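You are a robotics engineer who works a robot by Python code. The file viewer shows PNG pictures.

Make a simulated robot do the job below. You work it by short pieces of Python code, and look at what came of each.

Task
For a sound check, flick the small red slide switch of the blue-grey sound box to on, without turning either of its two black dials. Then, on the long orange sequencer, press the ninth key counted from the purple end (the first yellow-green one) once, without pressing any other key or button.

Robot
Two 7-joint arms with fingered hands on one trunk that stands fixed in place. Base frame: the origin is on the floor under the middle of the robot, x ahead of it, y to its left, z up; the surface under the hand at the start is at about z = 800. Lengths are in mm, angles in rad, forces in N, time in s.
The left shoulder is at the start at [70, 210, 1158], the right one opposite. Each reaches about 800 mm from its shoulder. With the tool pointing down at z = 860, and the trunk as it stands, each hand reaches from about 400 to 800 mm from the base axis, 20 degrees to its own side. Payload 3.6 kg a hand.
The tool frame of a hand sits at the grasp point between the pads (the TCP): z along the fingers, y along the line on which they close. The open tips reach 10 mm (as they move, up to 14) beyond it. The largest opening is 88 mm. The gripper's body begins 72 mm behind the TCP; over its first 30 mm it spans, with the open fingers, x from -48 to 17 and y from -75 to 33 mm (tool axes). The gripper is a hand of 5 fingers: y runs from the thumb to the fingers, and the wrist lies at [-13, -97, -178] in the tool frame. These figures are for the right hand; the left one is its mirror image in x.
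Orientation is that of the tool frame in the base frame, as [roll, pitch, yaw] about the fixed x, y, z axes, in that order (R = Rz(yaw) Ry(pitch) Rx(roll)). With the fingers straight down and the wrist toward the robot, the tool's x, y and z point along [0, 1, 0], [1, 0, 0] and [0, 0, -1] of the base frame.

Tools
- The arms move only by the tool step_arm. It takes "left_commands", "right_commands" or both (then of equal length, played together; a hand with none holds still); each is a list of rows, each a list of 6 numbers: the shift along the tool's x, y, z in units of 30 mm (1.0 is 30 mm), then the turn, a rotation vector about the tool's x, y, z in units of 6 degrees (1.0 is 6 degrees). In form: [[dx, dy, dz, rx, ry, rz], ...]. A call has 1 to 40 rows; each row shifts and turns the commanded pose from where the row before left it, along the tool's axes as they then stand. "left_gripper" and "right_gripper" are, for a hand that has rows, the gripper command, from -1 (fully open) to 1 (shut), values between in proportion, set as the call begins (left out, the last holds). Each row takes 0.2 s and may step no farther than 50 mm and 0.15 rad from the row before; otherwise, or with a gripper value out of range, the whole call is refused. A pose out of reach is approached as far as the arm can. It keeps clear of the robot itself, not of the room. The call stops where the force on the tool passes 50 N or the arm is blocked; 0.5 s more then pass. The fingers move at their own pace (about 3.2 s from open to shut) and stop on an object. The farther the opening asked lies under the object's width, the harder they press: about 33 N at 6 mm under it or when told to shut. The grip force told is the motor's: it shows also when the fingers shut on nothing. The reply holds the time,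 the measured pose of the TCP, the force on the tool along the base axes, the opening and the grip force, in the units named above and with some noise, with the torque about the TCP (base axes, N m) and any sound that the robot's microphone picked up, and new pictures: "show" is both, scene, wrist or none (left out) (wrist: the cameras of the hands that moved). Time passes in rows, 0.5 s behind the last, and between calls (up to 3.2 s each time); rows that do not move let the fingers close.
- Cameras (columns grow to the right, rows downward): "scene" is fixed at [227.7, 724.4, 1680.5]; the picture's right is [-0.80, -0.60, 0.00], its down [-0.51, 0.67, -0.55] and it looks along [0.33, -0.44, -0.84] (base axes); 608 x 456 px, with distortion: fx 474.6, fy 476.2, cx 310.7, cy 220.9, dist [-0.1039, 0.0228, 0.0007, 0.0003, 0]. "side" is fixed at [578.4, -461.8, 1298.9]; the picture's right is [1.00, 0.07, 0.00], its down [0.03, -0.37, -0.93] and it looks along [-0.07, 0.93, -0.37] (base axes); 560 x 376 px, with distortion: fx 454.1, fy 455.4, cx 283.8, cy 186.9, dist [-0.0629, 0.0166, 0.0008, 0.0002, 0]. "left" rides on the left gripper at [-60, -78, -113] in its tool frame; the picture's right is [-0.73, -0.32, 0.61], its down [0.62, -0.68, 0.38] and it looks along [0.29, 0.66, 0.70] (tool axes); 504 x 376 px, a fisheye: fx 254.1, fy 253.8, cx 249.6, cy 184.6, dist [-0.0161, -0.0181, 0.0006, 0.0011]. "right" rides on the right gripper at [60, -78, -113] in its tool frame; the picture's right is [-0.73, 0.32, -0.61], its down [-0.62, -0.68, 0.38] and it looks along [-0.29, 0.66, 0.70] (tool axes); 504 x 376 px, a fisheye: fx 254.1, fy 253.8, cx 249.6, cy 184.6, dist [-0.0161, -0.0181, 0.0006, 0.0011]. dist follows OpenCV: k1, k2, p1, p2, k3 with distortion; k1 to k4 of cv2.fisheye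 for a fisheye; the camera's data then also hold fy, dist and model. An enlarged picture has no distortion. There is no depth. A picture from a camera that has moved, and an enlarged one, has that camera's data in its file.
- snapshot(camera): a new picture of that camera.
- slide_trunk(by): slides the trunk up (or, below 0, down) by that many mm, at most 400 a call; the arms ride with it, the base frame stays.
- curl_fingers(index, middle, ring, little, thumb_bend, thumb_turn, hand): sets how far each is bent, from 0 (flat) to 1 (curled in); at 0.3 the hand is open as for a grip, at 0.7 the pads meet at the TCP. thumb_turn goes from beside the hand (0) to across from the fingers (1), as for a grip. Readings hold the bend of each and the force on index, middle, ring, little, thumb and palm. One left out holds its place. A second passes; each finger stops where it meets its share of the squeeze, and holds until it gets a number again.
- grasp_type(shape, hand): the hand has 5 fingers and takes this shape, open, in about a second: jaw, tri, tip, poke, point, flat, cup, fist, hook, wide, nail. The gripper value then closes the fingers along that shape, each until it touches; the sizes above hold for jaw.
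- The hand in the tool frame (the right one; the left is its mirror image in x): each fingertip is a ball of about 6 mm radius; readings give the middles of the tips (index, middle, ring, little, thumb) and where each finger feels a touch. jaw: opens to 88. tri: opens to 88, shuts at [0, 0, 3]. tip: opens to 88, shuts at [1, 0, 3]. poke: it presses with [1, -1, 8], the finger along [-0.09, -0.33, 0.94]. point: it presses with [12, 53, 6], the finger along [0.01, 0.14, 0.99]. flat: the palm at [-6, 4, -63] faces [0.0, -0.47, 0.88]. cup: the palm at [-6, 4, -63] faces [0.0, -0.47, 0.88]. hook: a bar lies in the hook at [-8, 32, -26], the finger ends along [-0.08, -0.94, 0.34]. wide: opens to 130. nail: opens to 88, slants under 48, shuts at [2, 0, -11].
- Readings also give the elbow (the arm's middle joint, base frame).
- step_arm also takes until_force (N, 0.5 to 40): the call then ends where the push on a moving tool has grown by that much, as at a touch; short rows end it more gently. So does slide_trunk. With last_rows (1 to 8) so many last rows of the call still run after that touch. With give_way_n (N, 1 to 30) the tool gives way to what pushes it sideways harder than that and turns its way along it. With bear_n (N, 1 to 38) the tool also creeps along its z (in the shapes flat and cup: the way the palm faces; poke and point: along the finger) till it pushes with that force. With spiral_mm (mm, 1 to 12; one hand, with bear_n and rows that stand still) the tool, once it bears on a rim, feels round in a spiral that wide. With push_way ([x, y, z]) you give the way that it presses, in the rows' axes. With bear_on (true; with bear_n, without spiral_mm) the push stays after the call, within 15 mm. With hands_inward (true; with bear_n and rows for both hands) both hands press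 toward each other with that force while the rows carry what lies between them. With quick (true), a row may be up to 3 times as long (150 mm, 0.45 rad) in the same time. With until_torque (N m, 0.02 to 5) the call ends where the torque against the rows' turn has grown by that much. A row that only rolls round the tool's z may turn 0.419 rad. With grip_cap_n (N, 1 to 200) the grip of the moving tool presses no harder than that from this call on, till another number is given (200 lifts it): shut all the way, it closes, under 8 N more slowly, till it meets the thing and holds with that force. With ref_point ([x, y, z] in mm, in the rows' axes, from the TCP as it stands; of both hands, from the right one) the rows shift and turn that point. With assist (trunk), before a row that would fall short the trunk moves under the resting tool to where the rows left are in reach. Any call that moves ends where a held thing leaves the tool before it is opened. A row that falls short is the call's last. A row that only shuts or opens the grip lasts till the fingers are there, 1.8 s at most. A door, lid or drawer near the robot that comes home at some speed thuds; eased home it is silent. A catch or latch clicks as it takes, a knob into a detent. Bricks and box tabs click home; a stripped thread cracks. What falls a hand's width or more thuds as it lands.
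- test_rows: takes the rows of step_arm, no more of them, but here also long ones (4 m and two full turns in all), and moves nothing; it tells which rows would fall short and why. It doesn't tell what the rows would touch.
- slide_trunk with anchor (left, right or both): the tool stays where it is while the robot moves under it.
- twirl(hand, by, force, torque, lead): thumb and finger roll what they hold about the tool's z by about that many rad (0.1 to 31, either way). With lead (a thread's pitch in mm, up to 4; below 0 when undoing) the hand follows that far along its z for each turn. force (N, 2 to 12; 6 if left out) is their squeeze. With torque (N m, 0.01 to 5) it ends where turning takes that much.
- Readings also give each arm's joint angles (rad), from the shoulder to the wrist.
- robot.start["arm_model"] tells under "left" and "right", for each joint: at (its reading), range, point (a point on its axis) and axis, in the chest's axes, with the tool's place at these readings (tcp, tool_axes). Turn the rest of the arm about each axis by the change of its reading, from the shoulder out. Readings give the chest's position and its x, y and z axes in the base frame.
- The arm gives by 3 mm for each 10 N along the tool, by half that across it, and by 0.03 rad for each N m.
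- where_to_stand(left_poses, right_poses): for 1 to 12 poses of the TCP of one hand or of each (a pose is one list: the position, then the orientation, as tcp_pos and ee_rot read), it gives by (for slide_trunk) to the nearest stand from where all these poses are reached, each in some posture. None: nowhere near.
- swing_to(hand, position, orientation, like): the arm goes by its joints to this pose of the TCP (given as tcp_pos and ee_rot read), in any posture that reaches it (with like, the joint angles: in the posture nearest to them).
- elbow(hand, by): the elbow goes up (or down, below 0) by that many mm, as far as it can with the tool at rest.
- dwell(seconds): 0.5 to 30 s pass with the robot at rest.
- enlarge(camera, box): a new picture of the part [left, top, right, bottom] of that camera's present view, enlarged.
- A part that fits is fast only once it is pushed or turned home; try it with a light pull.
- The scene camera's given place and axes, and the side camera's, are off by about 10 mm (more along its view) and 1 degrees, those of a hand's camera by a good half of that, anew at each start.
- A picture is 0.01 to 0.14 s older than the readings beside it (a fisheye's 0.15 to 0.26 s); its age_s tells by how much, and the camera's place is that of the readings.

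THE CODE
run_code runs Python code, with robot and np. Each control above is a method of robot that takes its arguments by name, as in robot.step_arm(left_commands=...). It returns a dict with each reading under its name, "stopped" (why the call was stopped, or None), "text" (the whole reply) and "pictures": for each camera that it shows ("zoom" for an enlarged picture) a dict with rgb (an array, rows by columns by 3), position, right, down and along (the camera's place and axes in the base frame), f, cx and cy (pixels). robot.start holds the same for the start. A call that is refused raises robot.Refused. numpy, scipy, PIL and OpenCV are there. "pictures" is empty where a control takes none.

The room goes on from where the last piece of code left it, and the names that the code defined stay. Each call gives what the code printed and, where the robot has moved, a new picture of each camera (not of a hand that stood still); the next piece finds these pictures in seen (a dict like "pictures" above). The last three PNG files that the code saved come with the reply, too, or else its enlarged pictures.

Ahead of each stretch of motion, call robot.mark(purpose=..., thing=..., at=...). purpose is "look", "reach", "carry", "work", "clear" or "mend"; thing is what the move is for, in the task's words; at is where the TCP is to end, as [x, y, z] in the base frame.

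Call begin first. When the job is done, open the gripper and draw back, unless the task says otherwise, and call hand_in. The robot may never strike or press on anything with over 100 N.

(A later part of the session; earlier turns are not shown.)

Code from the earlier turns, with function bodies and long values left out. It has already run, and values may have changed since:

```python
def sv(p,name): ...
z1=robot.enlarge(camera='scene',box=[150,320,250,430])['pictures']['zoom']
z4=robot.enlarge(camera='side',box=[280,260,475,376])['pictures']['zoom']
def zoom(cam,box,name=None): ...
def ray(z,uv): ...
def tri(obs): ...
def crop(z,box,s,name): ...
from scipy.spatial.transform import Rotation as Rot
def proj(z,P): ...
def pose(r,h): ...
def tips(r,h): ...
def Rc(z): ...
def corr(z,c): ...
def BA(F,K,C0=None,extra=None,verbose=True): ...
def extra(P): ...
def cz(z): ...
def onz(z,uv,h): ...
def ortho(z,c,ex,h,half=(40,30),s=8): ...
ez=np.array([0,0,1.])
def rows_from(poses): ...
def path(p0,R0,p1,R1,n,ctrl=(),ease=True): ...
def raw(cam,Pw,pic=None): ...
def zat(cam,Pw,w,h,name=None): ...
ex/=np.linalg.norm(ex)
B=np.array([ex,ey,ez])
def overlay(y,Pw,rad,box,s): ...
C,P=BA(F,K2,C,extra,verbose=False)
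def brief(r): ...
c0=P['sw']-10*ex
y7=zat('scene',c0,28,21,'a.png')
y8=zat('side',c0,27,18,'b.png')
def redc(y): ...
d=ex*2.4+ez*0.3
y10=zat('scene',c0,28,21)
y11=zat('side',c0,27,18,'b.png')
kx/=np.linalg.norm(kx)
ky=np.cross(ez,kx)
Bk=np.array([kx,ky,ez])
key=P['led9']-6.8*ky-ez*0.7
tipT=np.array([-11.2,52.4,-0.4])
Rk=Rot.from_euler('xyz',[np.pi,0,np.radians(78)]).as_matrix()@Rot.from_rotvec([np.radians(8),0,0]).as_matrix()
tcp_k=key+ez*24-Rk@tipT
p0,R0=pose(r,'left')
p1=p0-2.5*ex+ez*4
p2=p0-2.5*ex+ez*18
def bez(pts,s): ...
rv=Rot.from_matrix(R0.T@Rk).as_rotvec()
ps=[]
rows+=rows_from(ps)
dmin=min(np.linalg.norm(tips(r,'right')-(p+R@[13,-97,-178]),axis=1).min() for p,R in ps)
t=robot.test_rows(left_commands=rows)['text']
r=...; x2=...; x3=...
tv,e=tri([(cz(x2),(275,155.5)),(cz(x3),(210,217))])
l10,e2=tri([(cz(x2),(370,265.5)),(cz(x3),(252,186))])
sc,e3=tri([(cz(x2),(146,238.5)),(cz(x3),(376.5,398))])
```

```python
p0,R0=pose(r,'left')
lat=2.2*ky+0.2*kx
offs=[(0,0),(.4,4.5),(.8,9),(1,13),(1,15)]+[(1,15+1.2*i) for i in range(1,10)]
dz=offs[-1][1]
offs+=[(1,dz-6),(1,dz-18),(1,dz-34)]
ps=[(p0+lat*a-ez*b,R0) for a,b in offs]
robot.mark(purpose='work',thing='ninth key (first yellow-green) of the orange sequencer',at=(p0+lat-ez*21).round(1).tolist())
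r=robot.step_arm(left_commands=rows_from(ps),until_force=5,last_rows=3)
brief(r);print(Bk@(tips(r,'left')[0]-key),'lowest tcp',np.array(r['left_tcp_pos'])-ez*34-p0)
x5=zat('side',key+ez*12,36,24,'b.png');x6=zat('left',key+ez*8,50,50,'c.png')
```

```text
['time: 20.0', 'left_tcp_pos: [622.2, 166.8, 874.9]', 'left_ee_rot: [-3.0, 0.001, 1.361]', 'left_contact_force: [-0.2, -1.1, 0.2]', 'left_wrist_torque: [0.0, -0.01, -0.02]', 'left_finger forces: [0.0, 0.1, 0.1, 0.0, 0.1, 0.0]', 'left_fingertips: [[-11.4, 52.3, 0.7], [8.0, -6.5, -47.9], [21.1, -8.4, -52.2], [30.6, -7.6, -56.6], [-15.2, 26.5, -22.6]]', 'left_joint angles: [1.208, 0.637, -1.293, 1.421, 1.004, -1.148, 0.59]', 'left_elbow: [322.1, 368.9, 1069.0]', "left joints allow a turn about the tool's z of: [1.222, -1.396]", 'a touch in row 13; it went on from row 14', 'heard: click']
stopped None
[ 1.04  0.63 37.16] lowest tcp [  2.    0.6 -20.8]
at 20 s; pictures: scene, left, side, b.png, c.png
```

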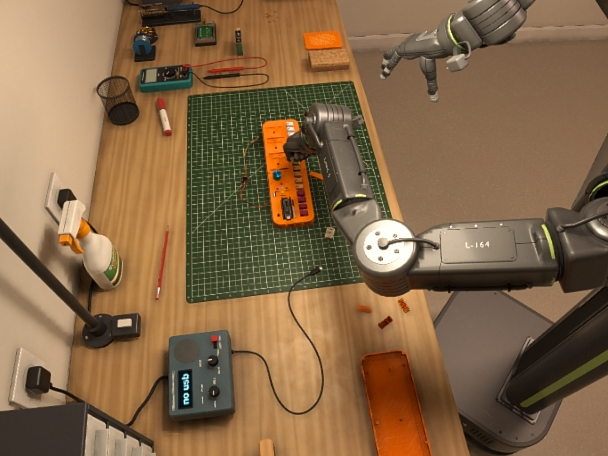

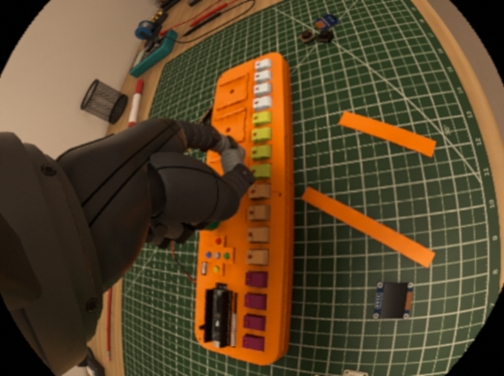

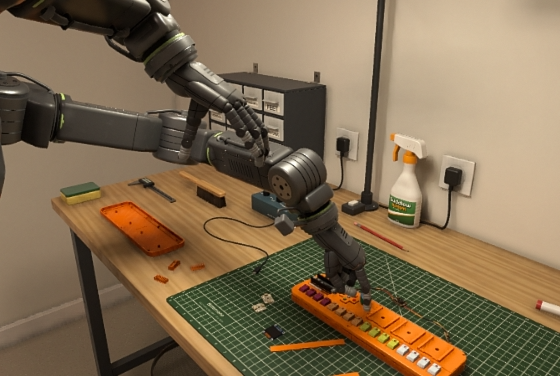

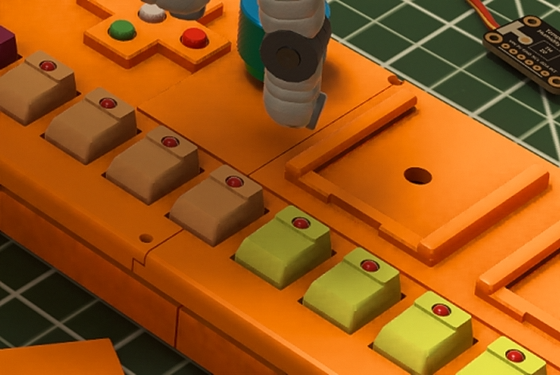

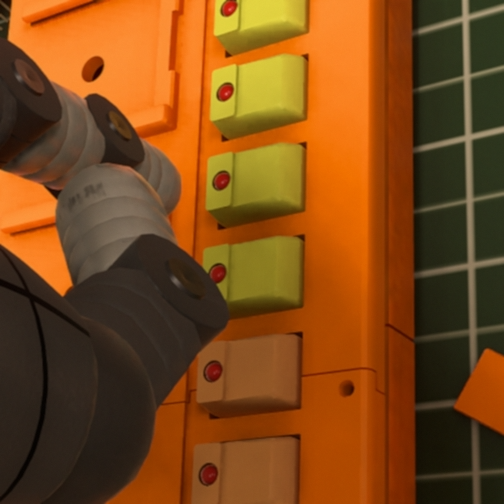

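```python
p0,R0=pose(r,'left')
pe=np.array([540,290,980.])
rows=path(p0,R0,pe,R0,9,[p0+[0,20,60]])
t=robot.test_rows(left_commands=rows)['text'];print(t)
if t.startswith('every row'):
    robot.mark(purpose='clear',thing='orange sequencer',at=pe.tolist())
    r=robot.step_arm(left_commands=rows,left_gripper=-1);print(r['text'])
f1=zoom('scene',[150,320,250,430]);f2=zoom('side',[280,260,475,376])
sv(np.hstack([z1['rgb'],f1['rgb']]),'a.png');sv(np.hstack([z4['rgb'],f2['rgb']]),'b.png')
```

```text
every row is in reach
left fingertips at the last pose, as now bent (base frame): [[588.0, 268.0, 971.0], [543.0, 299.0, 1027.0], [544.0, 312.0, 1031.0], [547.0, 321.0, 1035.0], [565.0, 270.0, 996.0]]
time: 22.5
left_tcp_pos: [541.2, 291.5, 978.0]
left_ee_rot: [-3.0, 0.001, 1.359]
left_contact_force: [0.3, 0.1, 0.3]
left_wrist_torque: [0.0, -0.01, 0.02]
left_grip_width: 0.0
left_gripper_force: 0.0
left_shape: point
left_bend: [0.29, 1.0, 1.0, 1.0, 0.98, 0.87]
left_finger forces: [0.0, 0.0, 0.1, 0.0, 0.0, 0.1]
left_fingertips: [[-11.4, 52.3, 0.7], [8.0, -6.5, -47.9], [21.1, -8.4, -52.2], [30.6, -7.6, -56.6], [-15.2, 26.5, -22.6]]
left_joint angles: [1.335, 1.117, -1.236, 1.813, 1.271, -1.262, 0.483]
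left_elbow: [227.4, 475.3, 1130.1]
right_tcp_pos: [462.3, 86.9, 1127.1]
right_ee_rot: [-3.139, 0.001, 1.57]
right_contact_force: [0.0, 0.1, -0.2]
right_wrist_torque: [0.01, 0.0, 0.02]
right_grip_width: 87.6
right_gripper_force: 0.0
right_shape: jaw
right_bend: [0.3, 0.3, 0.3, 0.3, 0.3, 0.97]
right_finger forces: [0.0, 0.0, 0.1, 0.0, 0.0, 0.0]
right_fingertips: [[4.7, 49.4, 1.5], [-8.7, 49.3, 3.2], [-22.7, 49.5, 0.1], [-35.7, 48.5, -16.4], [0.6, -50.1, 0.9]]
right_joint angles: [2.197, 0.108, -1.731, 1.719, -1.616, 1.414, -1.525]
right_elbow: [321.2, -212.0, 1337.3]
left joints allow a turn about the tool's z of: [1.222, -1.396]
trunk travel left (down, up): [-693.0, 247.0]
chest position: [3.4, 2.0, 1157.0]
chest axes: [[1.0, 0.0, -0.0029], [0.0, 1.0, -0.0014], [0.0029, 0.0014, 1.0]]
at 22 s; pictures: scene, left, side, a.png, b.png
```

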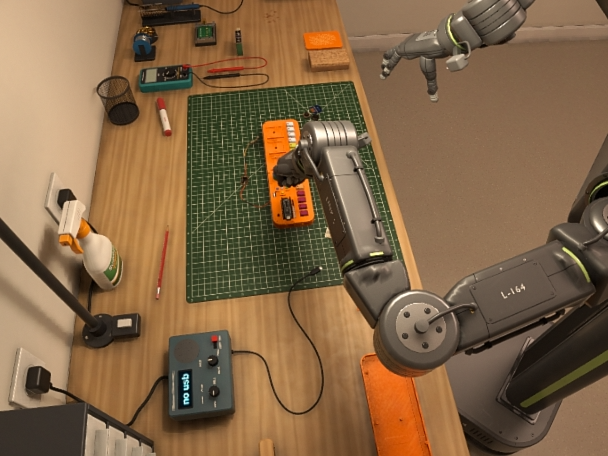

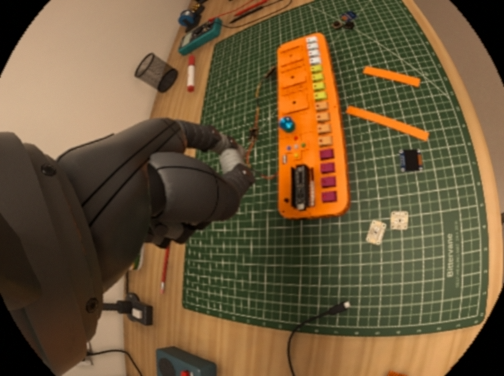

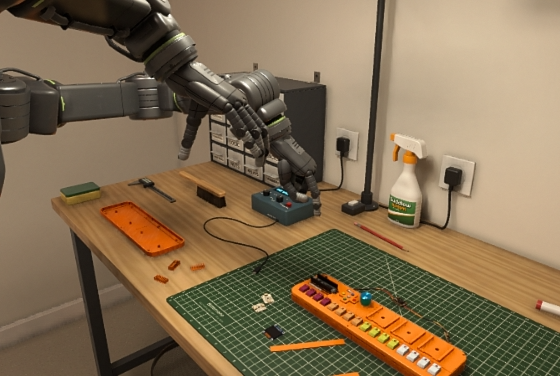

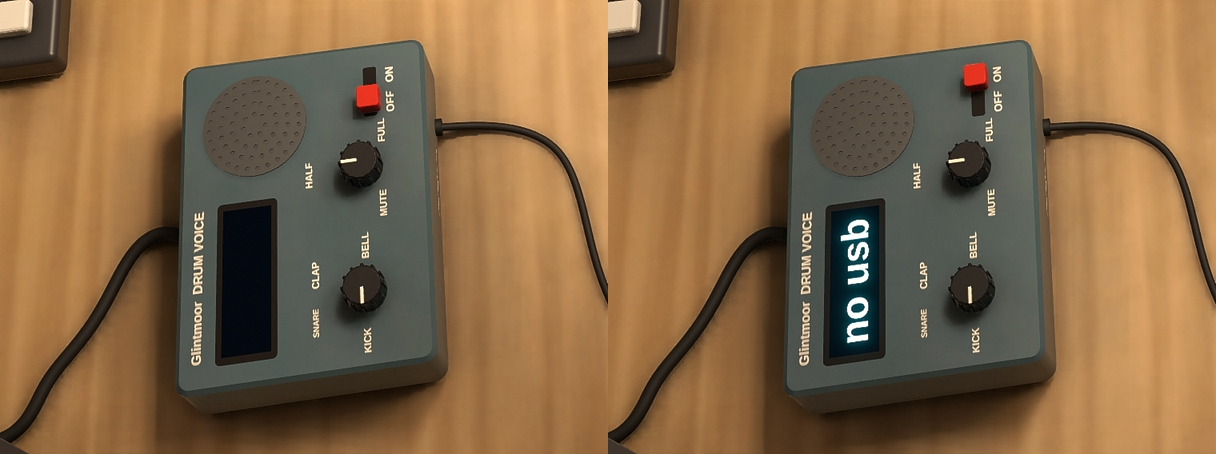

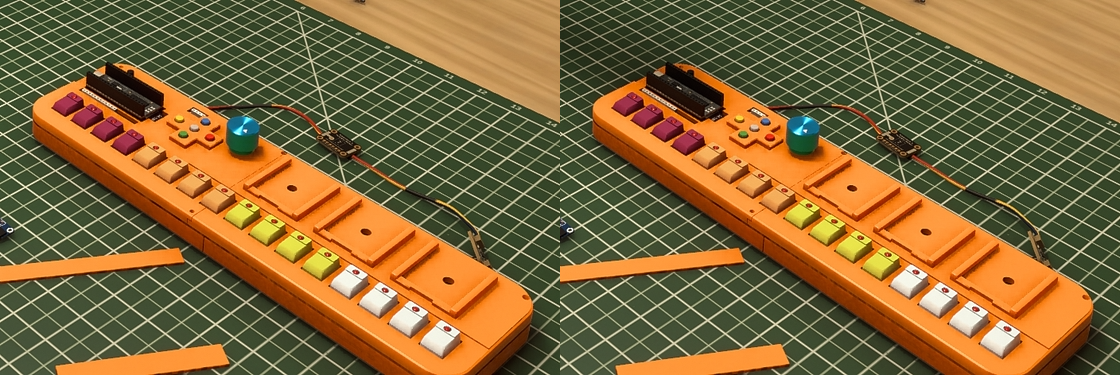

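```python
robot.mark(purpose='clear',thing='orange sequencer',at=pe.tolist())
r=robot.grasp_type(shape='jaw',hand='left');print(r['left_grip_width'],r['left_bend'],r['left_contact_force'],r['left_finger forces'],r['stopped'])
```

```text
79.1 [0.3, 0.37, 0.36, 0.43, 0.33, 0.97] [0.6, -0.1, -0.3] [0.0, 0.0, 0.0, 0.0, 0.1, 0.0] None
at 23 s; pictures: scene, left, side
```

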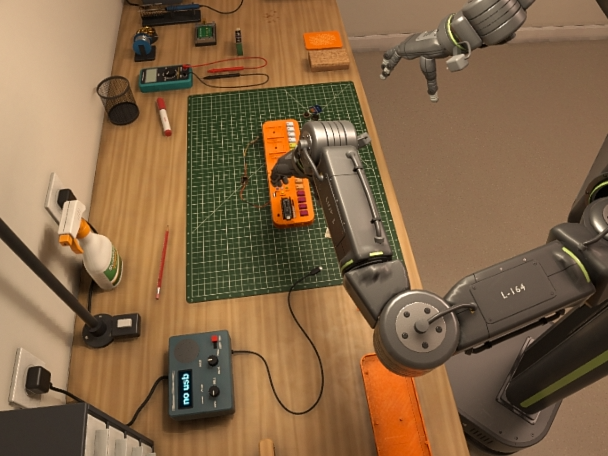

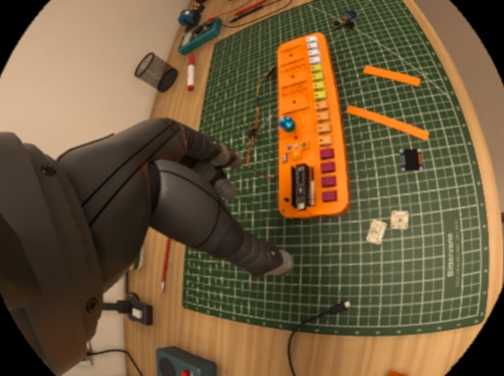

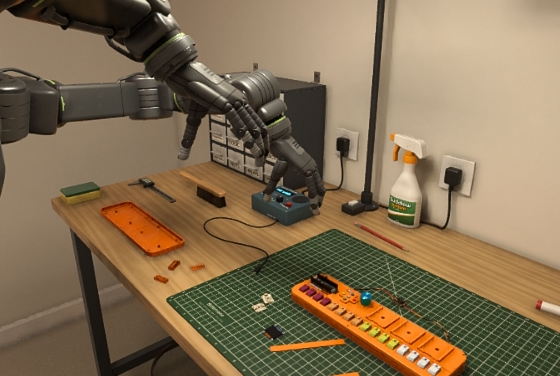

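Request:
hand_in()

```text
Handed in.
```

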